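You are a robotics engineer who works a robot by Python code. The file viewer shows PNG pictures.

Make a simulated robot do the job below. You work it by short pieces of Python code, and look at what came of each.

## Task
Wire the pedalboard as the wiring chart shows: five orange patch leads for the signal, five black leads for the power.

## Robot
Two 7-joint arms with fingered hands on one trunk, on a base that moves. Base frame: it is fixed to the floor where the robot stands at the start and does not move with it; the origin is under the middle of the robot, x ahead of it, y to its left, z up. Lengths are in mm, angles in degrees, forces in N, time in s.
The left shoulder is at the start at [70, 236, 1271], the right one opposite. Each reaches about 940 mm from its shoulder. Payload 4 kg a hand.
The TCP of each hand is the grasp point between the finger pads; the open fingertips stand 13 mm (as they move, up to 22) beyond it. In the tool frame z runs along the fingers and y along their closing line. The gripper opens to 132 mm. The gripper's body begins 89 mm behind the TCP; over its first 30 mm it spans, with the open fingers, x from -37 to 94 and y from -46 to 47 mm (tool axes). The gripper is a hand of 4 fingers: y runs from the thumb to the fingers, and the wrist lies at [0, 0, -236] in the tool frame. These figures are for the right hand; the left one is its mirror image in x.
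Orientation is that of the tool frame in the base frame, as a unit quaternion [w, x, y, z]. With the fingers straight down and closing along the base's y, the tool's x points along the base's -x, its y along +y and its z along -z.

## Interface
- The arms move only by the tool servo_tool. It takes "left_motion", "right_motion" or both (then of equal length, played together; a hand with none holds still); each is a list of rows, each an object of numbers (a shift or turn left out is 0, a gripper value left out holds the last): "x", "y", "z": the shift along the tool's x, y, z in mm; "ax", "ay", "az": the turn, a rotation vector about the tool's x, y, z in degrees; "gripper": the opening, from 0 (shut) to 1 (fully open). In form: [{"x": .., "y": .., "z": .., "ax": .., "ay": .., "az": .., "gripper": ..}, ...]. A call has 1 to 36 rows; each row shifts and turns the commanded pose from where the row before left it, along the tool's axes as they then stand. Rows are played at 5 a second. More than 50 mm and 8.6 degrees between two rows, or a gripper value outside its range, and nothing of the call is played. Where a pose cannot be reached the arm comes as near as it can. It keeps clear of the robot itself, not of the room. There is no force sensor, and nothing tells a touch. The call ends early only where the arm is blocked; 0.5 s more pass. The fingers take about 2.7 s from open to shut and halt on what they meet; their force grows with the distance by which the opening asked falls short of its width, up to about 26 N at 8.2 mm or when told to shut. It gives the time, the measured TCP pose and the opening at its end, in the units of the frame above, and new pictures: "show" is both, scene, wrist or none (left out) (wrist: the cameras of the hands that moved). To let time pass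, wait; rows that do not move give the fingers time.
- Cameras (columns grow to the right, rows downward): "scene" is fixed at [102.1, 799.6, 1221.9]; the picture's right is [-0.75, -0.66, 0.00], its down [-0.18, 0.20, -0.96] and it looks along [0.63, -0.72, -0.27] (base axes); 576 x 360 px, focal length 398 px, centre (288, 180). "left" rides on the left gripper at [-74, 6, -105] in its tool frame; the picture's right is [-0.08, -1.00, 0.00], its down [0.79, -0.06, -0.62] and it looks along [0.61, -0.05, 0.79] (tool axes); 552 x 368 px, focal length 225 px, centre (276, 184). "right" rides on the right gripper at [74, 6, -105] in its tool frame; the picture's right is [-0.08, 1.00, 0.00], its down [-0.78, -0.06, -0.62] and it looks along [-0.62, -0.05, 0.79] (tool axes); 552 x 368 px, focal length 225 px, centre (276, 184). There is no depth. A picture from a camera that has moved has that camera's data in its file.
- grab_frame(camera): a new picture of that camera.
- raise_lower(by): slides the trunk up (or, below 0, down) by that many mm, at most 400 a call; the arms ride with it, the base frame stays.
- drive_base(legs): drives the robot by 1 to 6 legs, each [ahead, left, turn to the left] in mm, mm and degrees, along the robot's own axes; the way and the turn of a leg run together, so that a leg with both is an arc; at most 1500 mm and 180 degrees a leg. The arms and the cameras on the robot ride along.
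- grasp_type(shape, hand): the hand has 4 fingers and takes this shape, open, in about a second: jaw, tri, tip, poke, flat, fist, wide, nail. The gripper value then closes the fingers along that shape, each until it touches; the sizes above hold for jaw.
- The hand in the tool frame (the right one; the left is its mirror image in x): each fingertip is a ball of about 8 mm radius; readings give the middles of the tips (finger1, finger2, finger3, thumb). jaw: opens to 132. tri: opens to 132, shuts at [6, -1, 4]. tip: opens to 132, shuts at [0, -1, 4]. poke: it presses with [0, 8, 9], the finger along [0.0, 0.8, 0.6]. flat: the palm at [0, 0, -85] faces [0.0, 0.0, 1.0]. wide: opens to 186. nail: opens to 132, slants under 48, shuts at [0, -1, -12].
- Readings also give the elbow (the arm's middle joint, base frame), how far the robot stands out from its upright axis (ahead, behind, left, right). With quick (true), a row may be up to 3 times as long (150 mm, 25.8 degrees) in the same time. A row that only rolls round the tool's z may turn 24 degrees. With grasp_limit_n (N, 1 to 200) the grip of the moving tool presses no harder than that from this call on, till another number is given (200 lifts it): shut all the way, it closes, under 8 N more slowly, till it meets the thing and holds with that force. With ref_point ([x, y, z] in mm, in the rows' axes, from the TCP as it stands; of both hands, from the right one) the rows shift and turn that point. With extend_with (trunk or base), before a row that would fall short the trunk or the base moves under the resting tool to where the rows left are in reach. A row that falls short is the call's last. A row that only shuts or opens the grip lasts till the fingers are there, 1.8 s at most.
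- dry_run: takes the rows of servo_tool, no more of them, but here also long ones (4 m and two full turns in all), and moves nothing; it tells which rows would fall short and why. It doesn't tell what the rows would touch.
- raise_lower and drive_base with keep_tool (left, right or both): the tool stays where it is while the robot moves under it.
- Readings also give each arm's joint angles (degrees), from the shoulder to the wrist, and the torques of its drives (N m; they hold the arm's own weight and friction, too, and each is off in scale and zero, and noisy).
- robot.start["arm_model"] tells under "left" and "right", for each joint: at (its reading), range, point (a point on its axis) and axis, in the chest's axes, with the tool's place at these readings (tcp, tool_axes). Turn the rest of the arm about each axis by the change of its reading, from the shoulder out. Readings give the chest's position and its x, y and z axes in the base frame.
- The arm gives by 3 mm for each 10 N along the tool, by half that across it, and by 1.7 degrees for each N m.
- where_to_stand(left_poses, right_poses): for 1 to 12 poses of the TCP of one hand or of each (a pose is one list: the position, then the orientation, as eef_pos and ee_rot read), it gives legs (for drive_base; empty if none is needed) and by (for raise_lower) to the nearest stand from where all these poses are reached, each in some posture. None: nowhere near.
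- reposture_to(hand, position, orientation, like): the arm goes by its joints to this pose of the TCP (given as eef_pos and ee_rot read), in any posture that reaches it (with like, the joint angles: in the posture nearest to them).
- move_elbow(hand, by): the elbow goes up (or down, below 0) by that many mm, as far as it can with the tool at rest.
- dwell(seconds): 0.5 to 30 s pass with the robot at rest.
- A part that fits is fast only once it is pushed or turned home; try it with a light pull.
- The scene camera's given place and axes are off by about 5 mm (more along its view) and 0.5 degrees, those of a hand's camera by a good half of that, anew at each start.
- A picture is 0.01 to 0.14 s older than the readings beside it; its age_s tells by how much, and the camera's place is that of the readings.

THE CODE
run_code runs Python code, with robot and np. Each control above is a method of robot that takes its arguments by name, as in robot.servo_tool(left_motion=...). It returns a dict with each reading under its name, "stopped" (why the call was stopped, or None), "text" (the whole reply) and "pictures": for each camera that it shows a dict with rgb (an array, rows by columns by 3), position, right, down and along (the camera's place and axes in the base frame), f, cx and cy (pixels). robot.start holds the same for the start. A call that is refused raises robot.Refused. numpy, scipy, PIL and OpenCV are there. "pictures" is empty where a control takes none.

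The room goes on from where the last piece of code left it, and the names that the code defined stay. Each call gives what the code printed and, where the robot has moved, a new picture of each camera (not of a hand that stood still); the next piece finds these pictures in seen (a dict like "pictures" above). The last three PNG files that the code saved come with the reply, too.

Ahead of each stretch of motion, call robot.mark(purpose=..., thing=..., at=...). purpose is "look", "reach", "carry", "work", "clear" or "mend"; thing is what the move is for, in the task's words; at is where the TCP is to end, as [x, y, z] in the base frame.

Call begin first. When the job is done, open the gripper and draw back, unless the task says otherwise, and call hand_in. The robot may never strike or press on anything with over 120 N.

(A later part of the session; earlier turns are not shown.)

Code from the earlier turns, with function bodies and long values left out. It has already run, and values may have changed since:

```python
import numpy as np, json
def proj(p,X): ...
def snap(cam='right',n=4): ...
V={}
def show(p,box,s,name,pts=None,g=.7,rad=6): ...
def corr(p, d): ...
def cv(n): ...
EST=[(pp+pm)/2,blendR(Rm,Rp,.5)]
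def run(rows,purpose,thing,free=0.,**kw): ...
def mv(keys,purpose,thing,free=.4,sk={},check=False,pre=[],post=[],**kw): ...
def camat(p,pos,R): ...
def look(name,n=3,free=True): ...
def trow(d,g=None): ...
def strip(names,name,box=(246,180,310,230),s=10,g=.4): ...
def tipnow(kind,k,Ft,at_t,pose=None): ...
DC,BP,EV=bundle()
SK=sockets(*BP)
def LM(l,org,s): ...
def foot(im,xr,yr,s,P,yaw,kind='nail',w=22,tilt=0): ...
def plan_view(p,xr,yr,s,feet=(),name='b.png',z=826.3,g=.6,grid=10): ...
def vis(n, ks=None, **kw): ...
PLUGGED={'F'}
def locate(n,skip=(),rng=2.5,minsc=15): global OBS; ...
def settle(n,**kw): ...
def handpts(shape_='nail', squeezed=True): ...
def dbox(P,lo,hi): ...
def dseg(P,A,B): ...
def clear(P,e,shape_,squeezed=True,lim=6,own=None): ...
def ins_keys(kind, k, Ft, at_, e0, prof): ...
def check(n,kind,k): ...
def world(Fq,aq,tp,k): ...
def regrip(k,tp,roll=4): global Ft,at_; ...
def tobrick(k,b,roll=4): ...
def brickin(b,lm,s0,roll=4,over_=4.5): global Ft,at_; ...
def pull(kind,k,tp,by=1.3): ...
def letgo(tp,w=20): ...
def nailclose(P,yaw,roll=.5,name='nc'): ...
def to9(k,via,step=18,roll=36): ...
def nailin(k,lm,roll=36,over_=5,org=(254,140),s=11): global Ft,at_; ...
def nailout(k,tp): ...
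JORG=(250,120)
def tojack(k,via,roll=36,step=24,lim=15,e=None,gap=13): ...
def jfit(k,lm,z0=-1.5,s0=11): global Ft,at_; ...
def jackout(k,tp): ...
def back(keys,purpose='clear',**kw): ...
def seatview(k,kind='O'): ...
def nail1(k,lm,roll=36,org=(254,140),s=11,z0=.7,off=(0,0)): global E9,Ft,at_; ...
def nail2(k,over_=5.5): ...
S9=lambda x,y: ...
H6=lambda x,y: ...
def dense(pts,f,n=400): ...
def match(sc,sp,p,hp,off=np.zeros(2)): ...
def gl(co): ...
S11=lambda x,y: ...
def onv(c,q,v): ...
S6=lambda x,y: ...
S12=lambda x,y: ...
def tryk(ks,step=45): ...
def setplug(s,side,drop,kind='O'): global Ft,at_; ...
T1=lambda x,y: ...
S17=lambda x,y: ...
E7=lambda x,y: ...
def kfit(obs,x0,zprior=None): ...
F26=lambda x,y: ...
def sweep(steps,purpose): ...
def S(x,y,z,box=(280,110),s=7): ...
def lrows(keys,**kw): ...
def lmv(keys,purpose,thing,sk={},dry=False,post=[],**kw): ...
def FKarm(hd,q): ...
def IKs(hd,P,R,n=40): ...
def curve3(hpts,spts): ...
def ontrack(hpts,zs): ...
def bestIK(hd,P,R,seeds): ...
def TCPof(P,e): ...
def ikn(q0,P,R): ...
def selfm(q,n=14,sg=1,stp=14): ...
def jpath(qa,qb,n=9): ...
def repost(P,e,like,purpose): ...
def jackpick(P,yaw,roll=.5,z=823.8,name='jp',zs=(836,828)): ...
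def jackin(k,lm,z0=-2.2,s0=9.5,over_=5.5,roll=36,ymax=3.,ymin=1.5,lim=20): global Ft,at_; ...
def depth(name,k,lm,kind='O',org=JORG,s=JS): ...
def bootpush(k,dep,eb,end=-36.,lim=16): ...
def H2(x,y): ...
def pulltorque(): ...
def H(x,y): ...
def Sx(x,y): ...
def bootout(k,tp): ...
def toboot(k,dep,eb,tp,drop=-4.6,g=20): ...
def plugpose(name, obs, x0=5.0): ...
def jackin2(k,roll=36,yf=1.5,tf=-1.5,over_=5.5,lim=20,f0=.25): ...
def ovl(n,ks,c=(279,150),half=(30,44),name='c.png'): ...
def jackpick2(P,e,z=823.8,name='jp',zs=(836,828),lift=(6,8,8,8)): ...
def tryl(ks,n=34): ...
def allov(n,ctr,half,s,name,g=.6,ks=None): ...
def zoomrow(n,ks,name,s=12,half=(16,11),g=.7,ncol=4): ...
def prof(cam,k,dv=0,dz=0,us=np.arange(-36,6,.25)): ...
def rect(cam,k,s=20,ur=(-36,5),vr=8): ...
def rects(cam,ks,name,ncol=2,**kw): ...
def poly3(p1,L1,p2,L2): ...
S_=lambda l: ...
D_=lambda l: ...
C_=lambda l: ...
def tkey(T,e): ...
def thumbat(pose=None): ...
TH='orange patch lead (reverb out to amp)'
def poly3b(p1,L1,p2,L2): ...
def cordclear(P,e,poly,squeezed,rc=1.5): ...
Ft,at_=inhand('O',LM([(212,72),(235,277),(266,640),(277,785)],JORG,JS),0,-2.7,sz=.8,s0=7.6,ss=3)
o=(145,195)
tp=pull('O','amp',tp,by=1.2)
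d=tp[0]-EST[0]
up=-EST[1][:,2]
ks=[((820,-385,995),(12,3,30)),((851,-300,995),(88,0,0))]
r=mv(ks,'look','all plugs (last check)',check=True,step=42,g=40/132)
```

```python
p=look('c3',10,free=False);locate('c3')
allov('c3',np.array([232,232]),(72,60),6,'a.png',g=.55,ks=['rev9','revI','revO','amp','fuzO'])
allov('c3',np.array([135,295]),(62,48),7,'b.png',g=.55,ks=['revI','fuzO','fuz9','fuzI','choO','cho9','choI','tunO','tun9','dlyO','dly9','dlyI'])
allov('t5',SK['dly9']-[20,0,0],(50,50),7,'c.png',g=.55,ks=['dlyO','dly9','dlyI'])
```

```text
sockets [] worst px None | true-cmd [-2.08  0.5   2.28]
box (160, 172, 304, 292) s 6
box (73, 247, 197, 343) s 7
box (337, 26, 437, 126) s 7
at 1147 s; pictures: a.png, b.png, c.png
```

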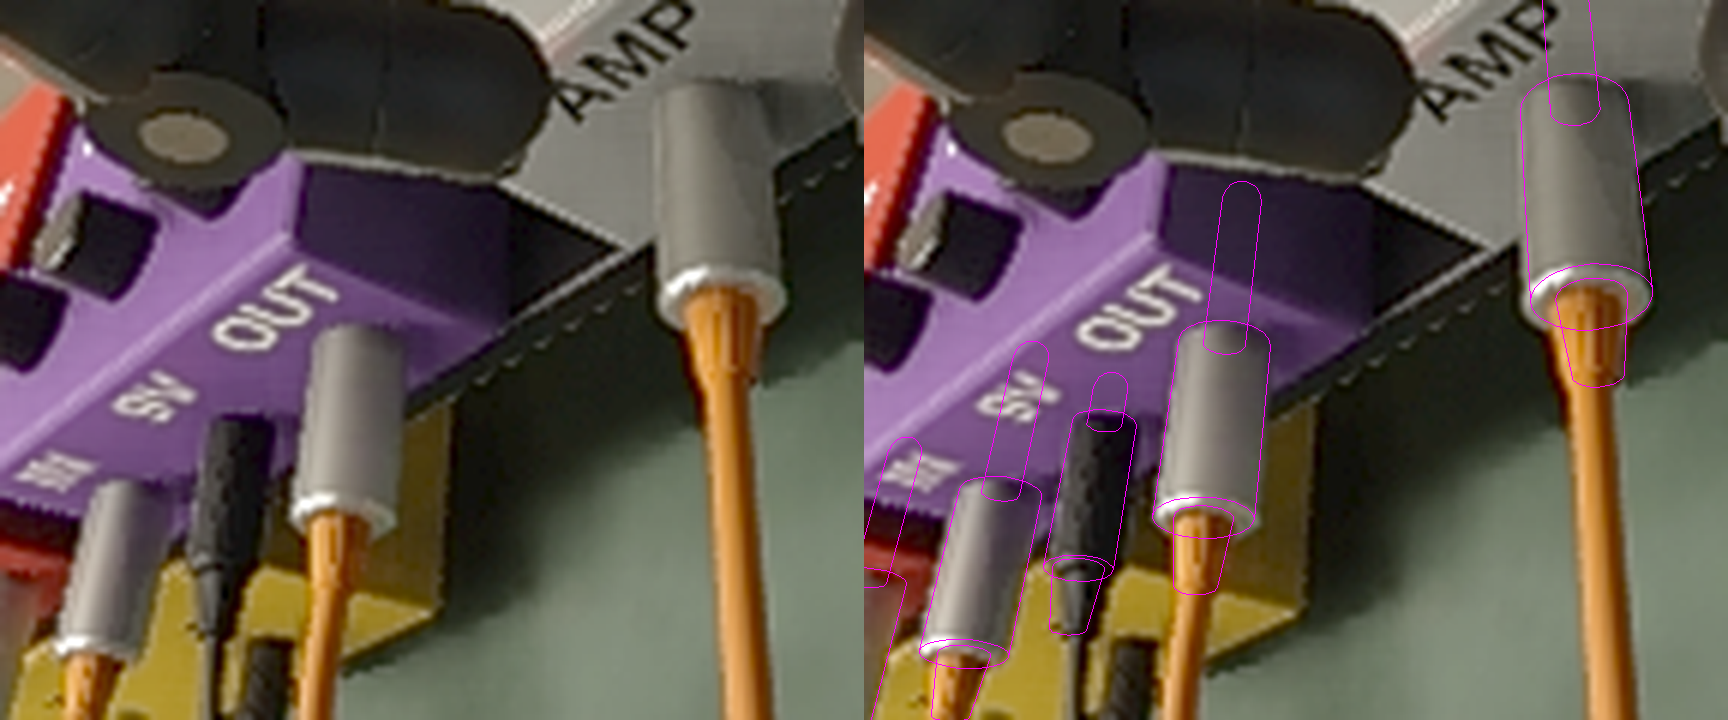

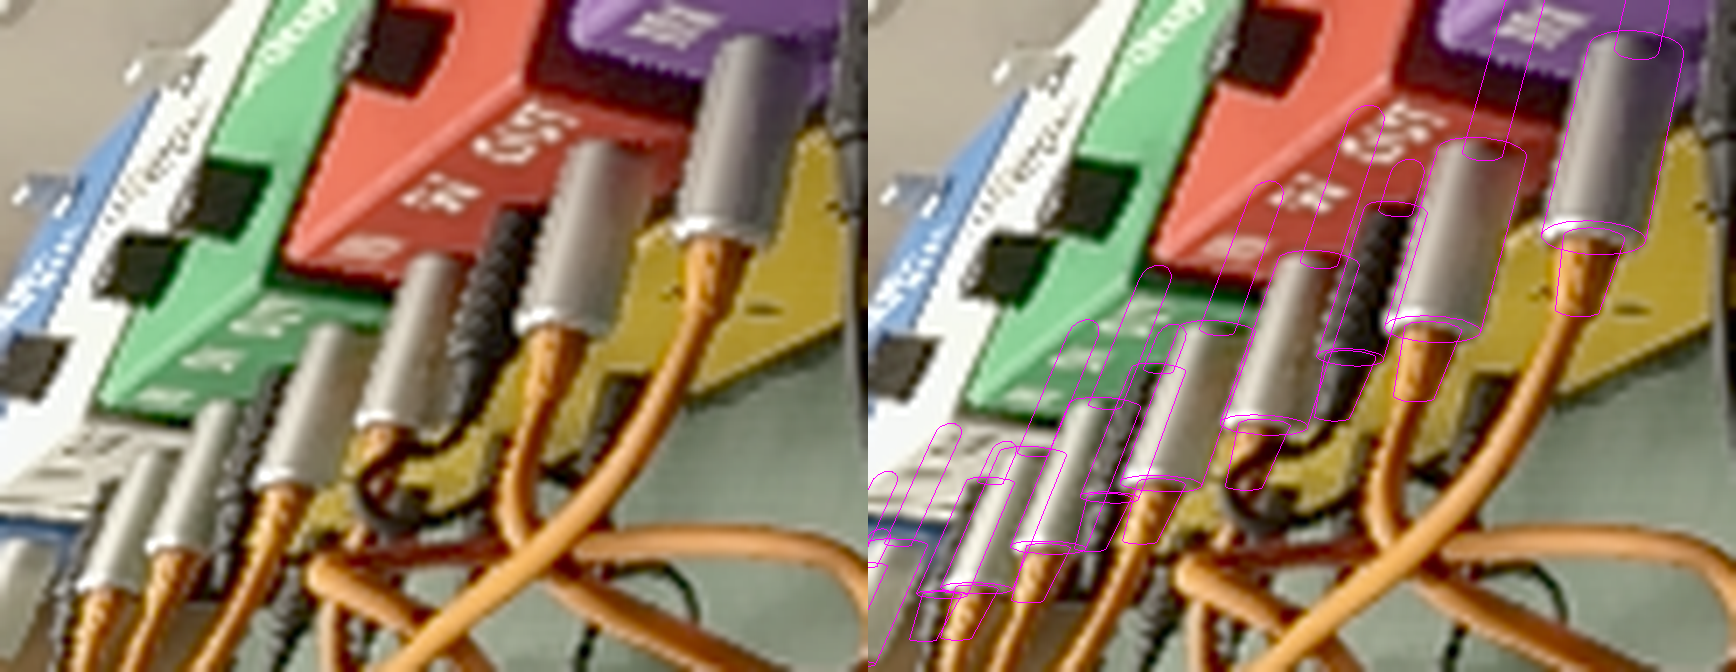

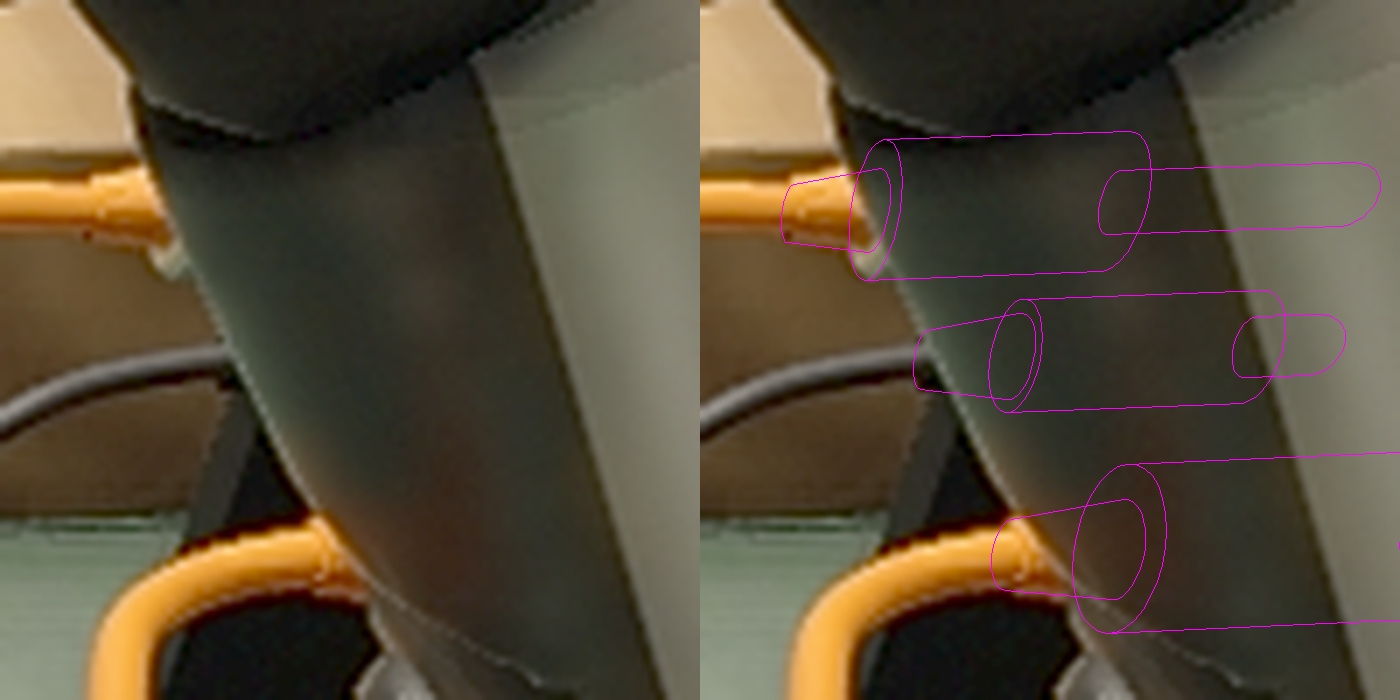

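```python
allov('t4',SK['dly9']-[20,0,0],(40,36),9,'a.png',g=.55,ks=['dlyO','dly9','dlyI'])
show(cv('fuzO_b'),(40,190,280,368),5,'b.png',g=.45)
show(cv('t0'),(220,190,420,368),5.5,'c.png',g=.6)
```

```text
box (286, 49, 366, 121) s 9
at 1147 s; pictures: a.png, b.png, c.png
```

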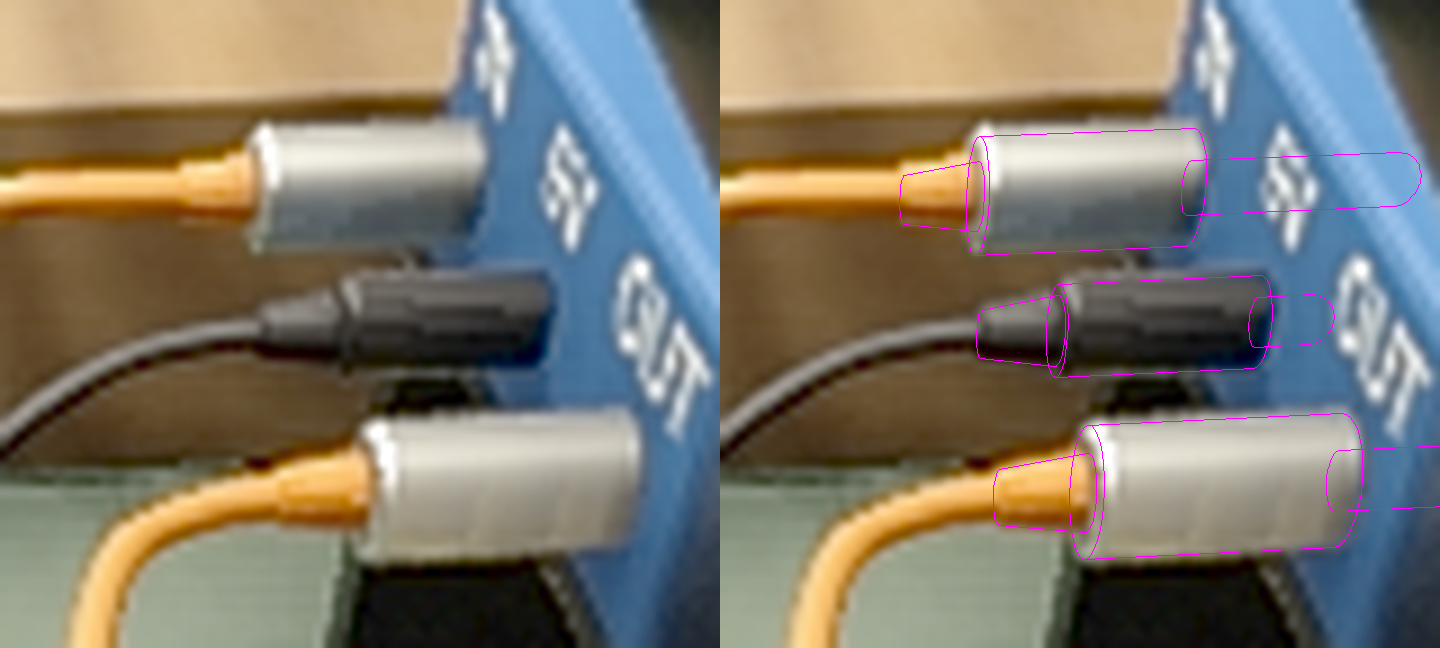

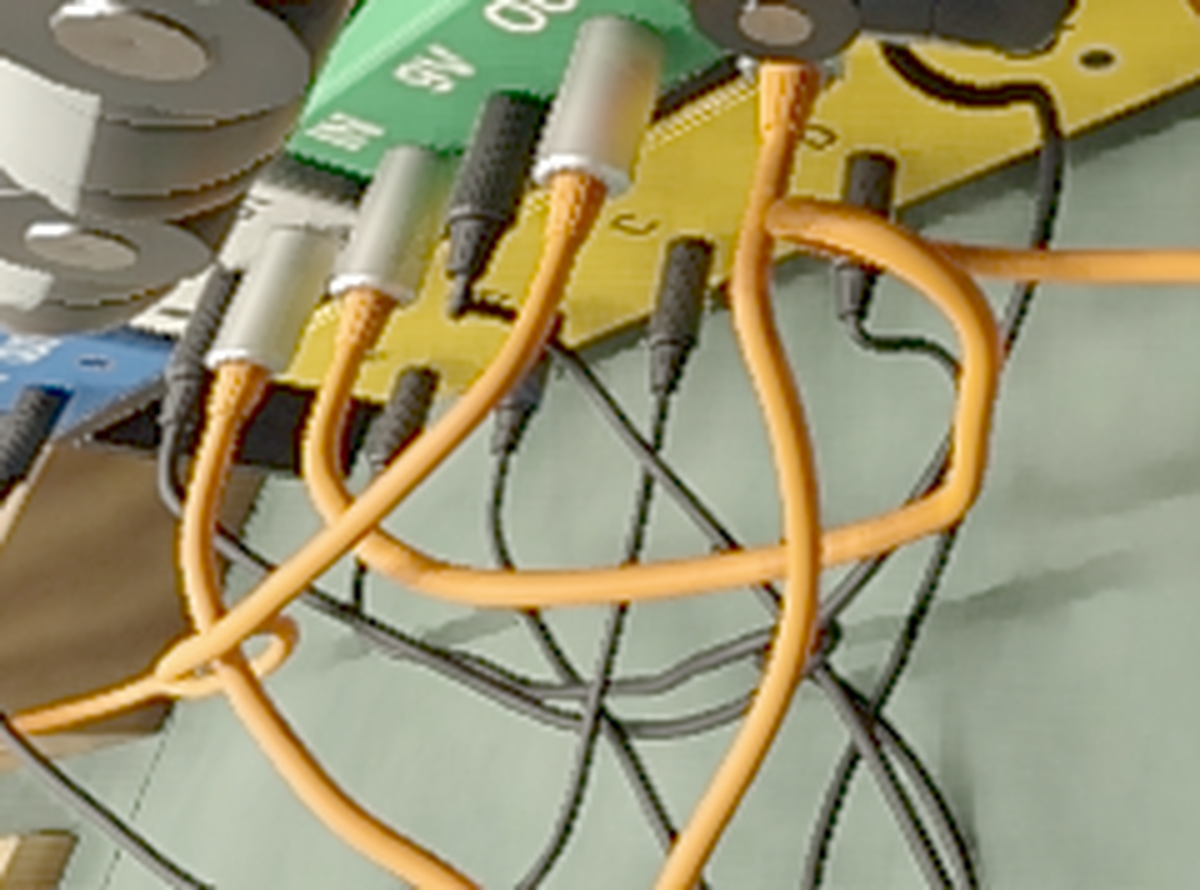

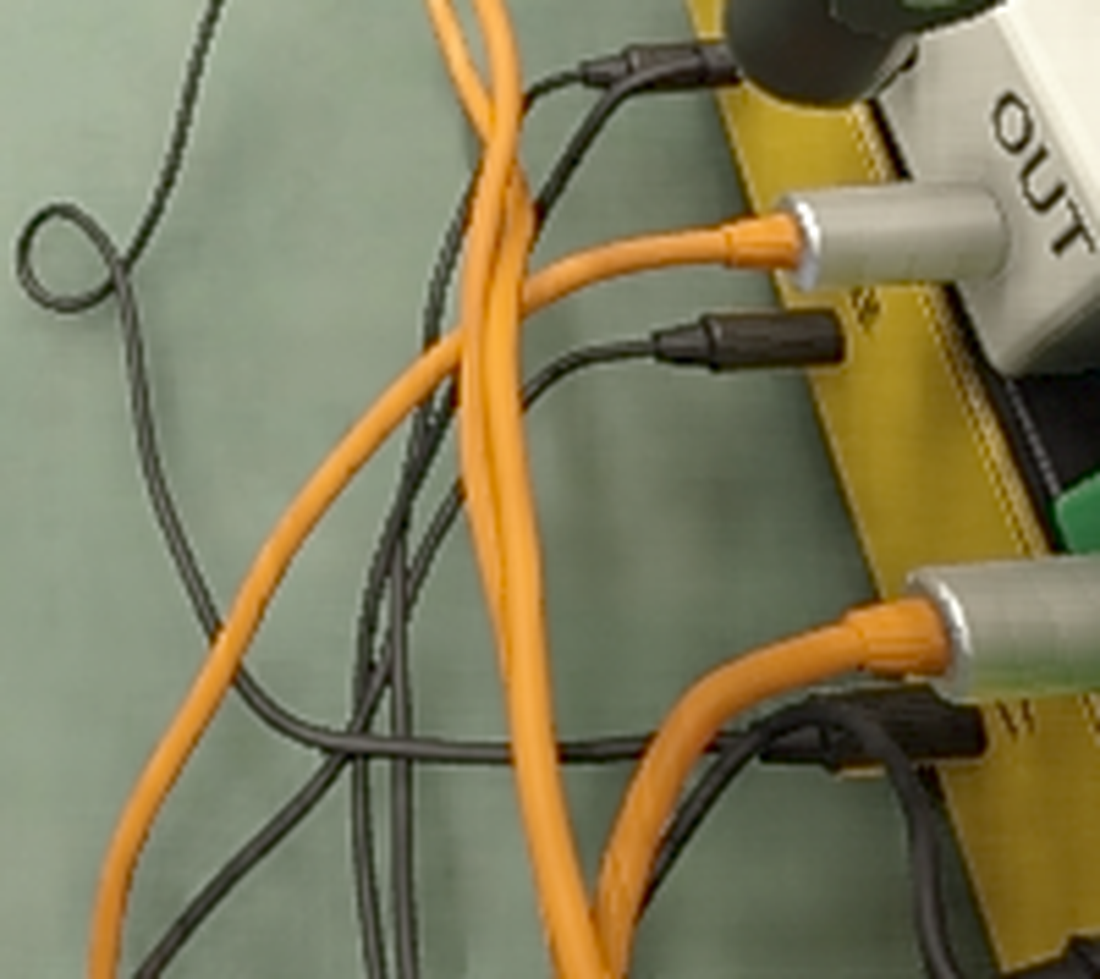

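```python
keys_=list(V.keys());i0=keys_.index('fuzI_s') if 'fuzI_s' in keys_ else 0;print(len(keys_),i0)
cands=[]
for n in keys_[max(0,i0-40):]:
    try:c=cv(n)
    except Exception:continue
    ok=True
    for X in ((690,-60,824),(700,-130,824),(780,-70,826)):
        X=np.array(X,float);uv=proj(c,X)
        if (X-c['position'])@c['along']<10 or not(5<uv[0]<547 and 5<uv[1]<363):ok=False
    if ok:cands.append((n,np.round(c['position']).tolist(),np.round(proj(c,np.array([730.,-90,824]))).tolist()))
for c in cands:print(c)
```

```text
308 234
('o5p0', [677.0, -189.0, 923.0], [434.0, 190.0])
('o5p1', [676.0, -189.0, 951.0], [412.0, 217.0])
('o5x', [671.0, -190.0, 933.0], [418.0, 189.0])
('heap8', [685.0, -364.0, 1094.0], [318.0, 116.0])
('o4h', [641.0, -326.0, 976.0], [181.0, 127.0])
('o4a', [639.0, -325.0, 939.0], [156.0, 103.0])
('o4b', [616.0, -347.0, 965.0], [173.0, 107.0])
('o4c', [592.0, -582.0, 1298.0], [223.0, 112.0])
('j1x', [710.0, -377.0, 1137.0], [367.0, 263.0])
('lay1', [830.0, -293.0, 1388.0], [341.0, 276.0])
('mid1', [614.0, 58.0, 1099.0], [416.0, 230.0])
('fuzI_a', [675.0, -180.0, 1007.0], [347.0, 261.0])
('y3', [707.0, -376.0, 1002.0], [189.0, 113.0])
('y4', [755.0, -384.0, 943.0], [273.0, 79.0])
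('yj0', [755.0, -384.0, 917.0], [272.0, 57.0])
('yj1', [753.0, -384.0, 945.0], [274.0, 80.0])
('c1', [844.0, 124.0, 1089.0], [345.0, 178.0])
at 1147 s; pictures: none, as the robot has not moved
```

```python
plan_view(cv('fuzI_a'),(660,850),(-190,40),4.5,name='a.png',z=826,g=.5,grid=0)
plan_view(cv('y4'),(660,850),(-190,40),4.5,name='b.png',z=826,g=.45,grid=0)
plan_view(cv('mid1'),(660,850),(-190,40),4.5,name='c.png',z=826,g=.5,grid=0)
```

```text
at 1147 s; pictures: a.png, b.png, c.png
```

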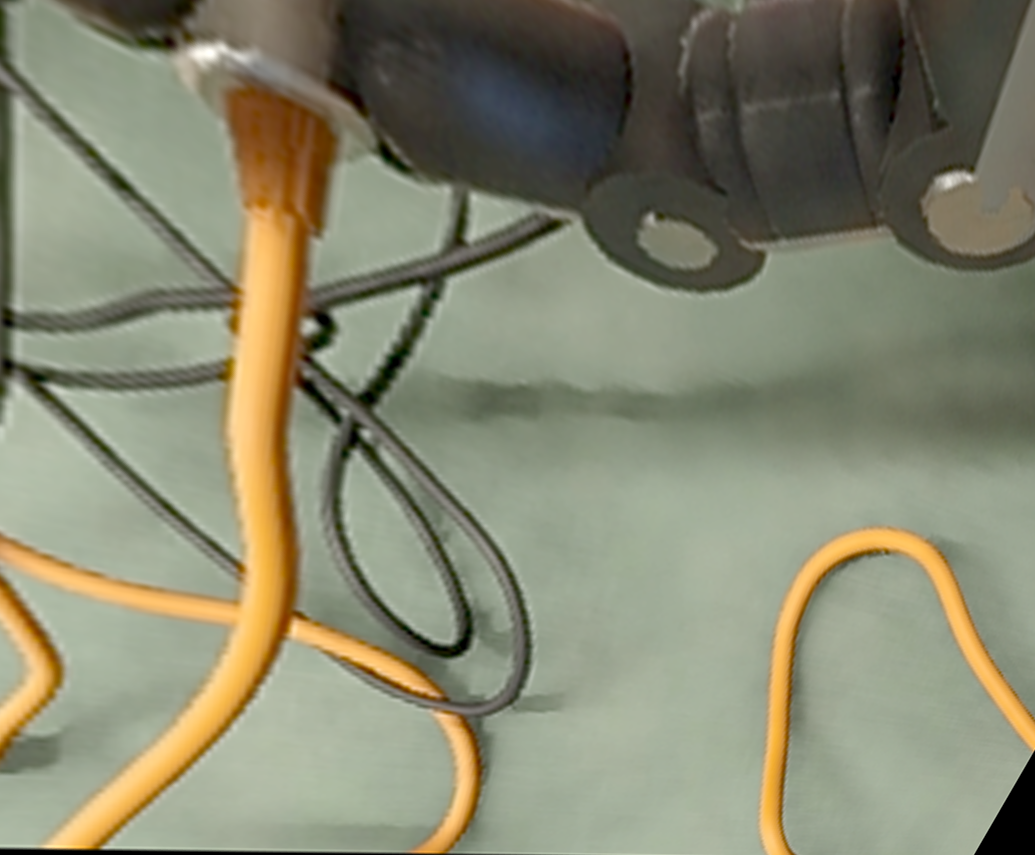

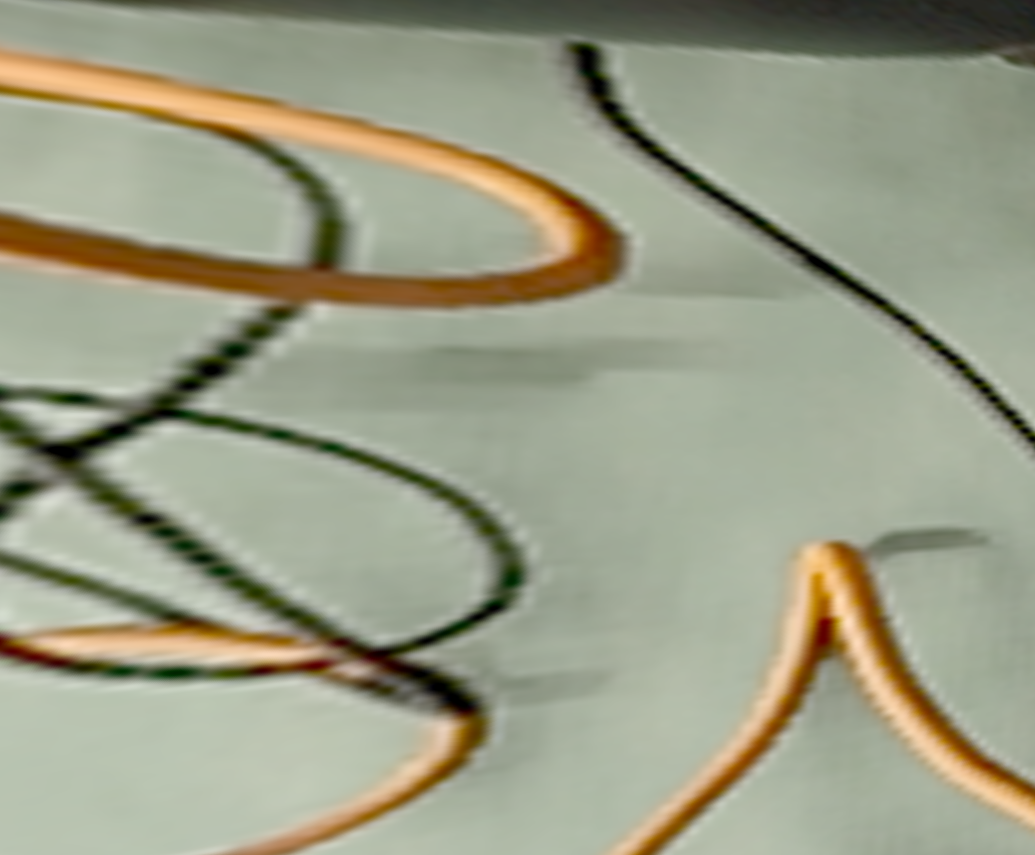

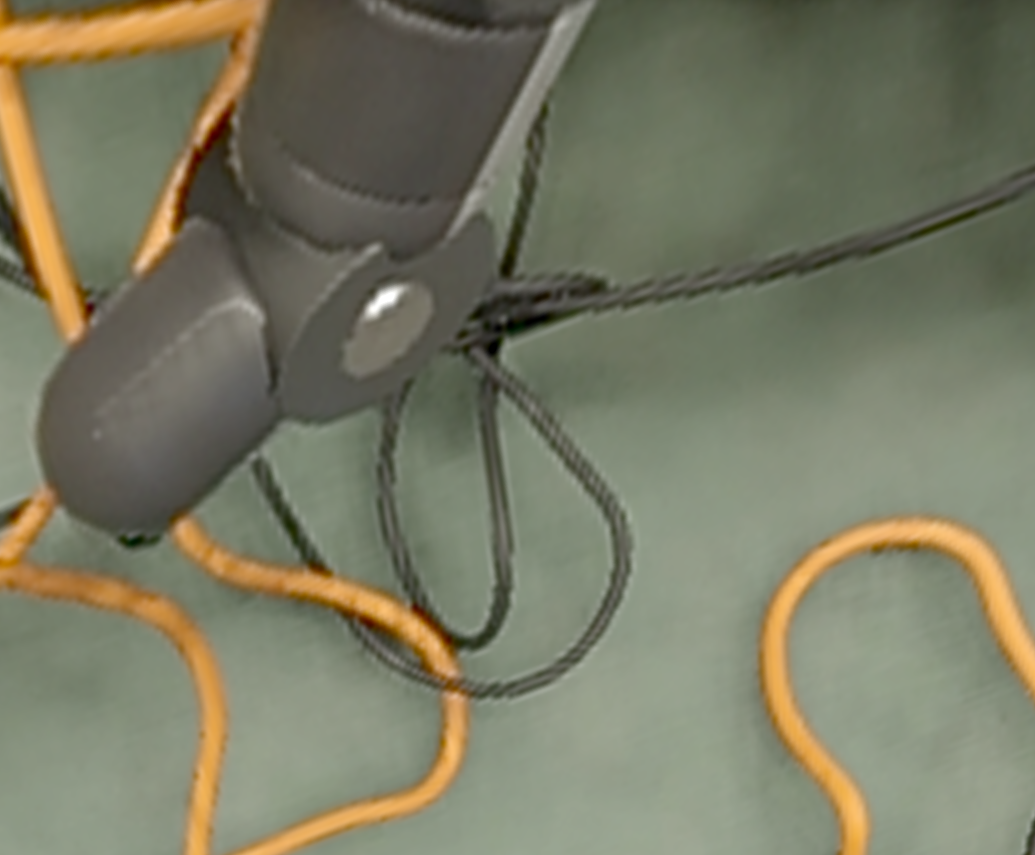

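```python
r=mv([((770,-405,985),(2,10,36)),((620,-350,1020),(5,18,8))],'clear','pedalboard',check=True,step=42,g=1.,gspan=(.3,1))
if r is not None:
    robot.dwell(seconds=1.)
    ps=snap('scene',6);show(ps,(110,140,380,275),5,'a.png')
    p=look('end',6,free=False);show(p,(40,60,440,368),3.2,'b.png',g=.55)
```

```text
t 1149.0 | pinch [ 617.36 -345.86 1019.6 ] meas-cmd [-2.59  4.13 -0.42] ypr [ 4.98 18.23  7.98] d [-0.02  0.23 -0.02] w 56.6 | q [96, 127, -99, 124, -69, -1, 13] tq [-1.96, -1.45, 8.9, 0.93, 0.59, 0.2, 0.01]
at 1150 s; pictures: scene, right, a.png, b.png
```

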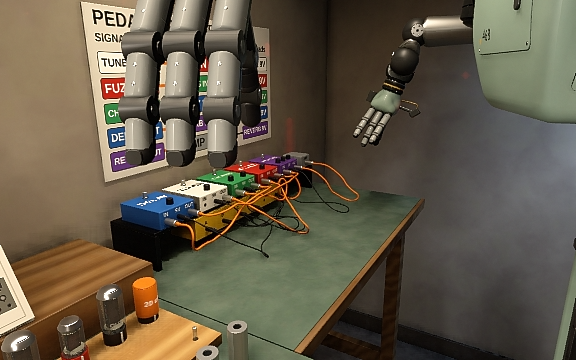

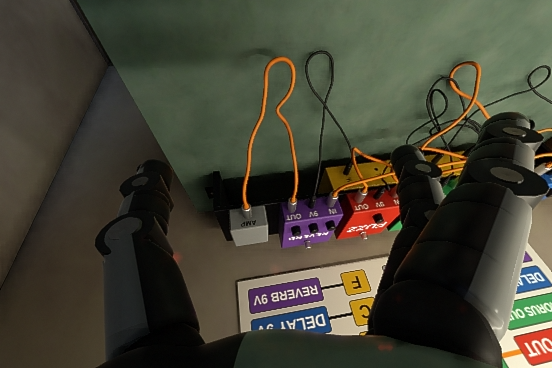

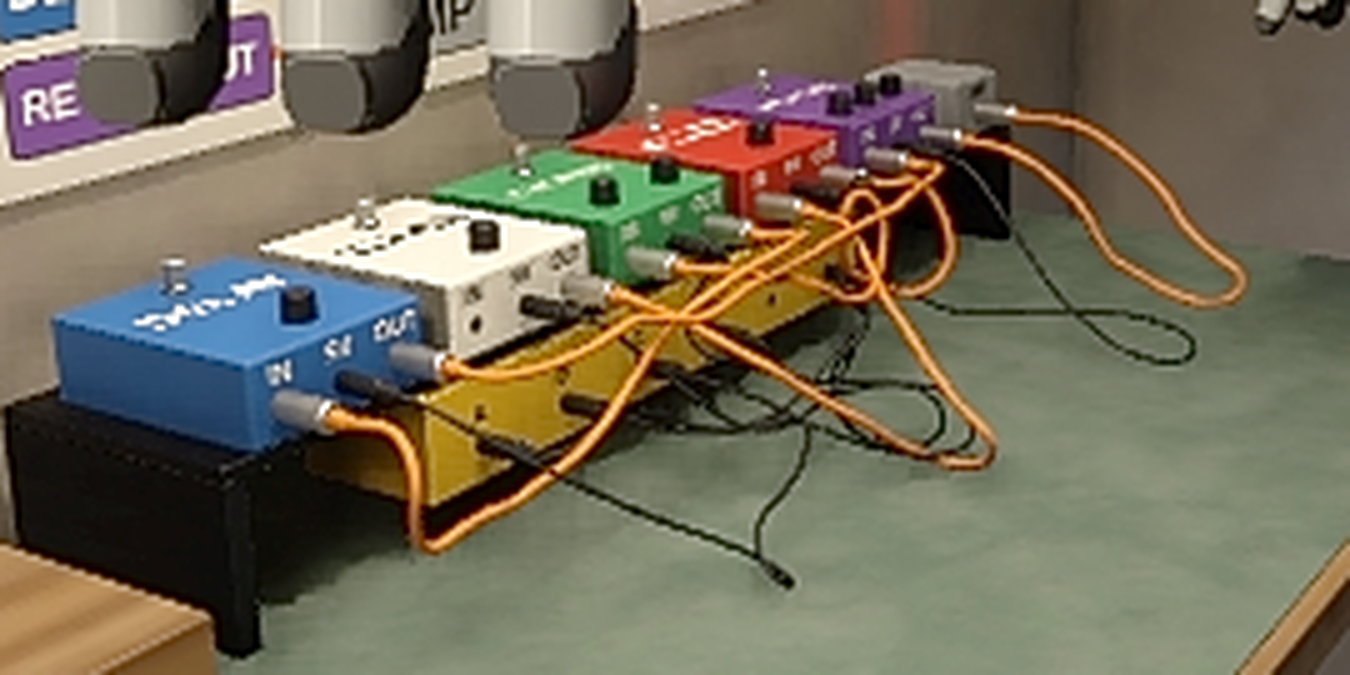

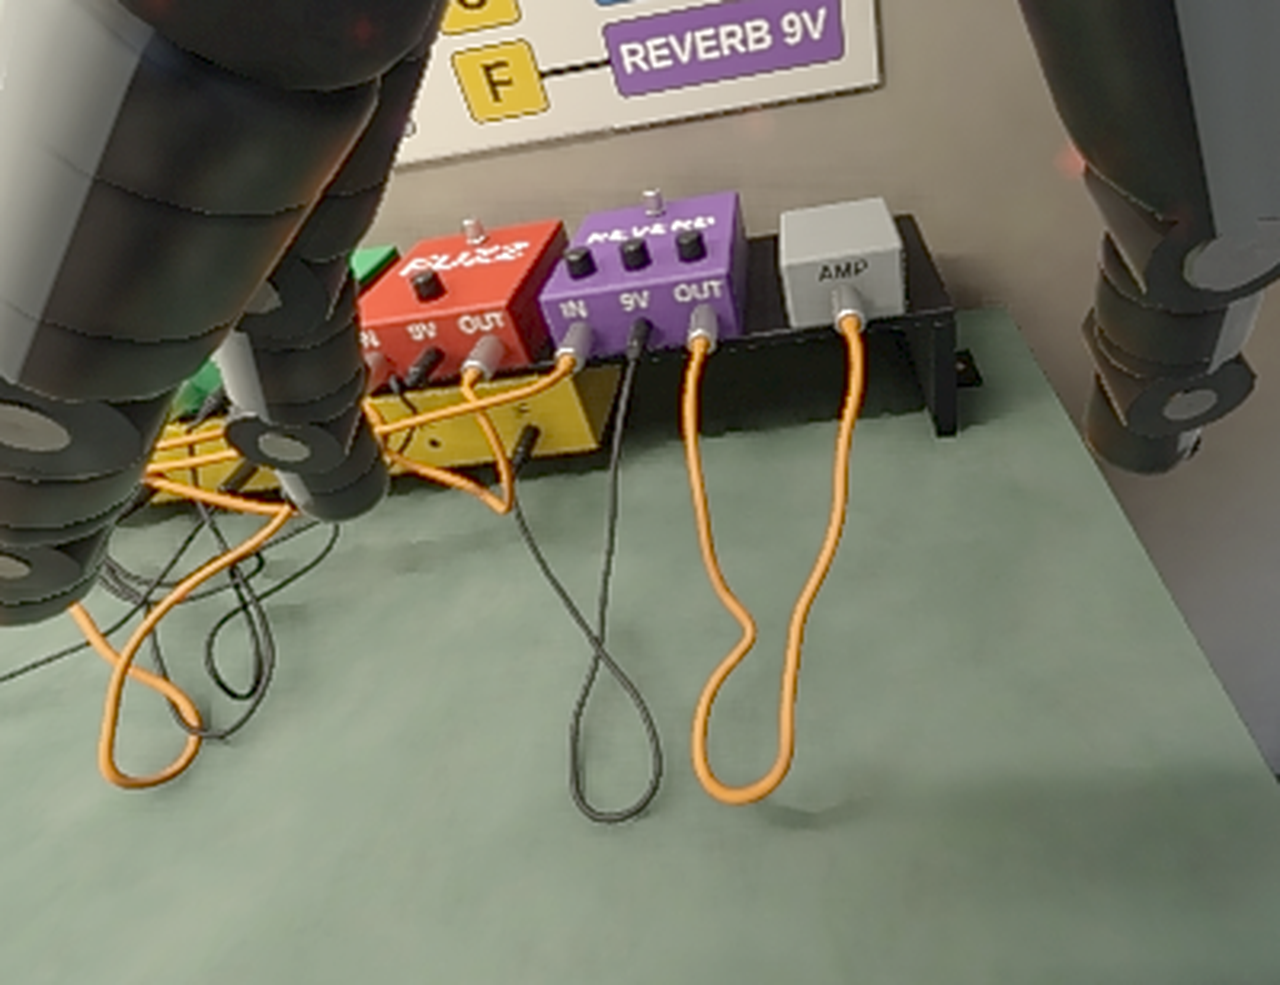

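Request:
hand_in()

```text
Handed in.
```

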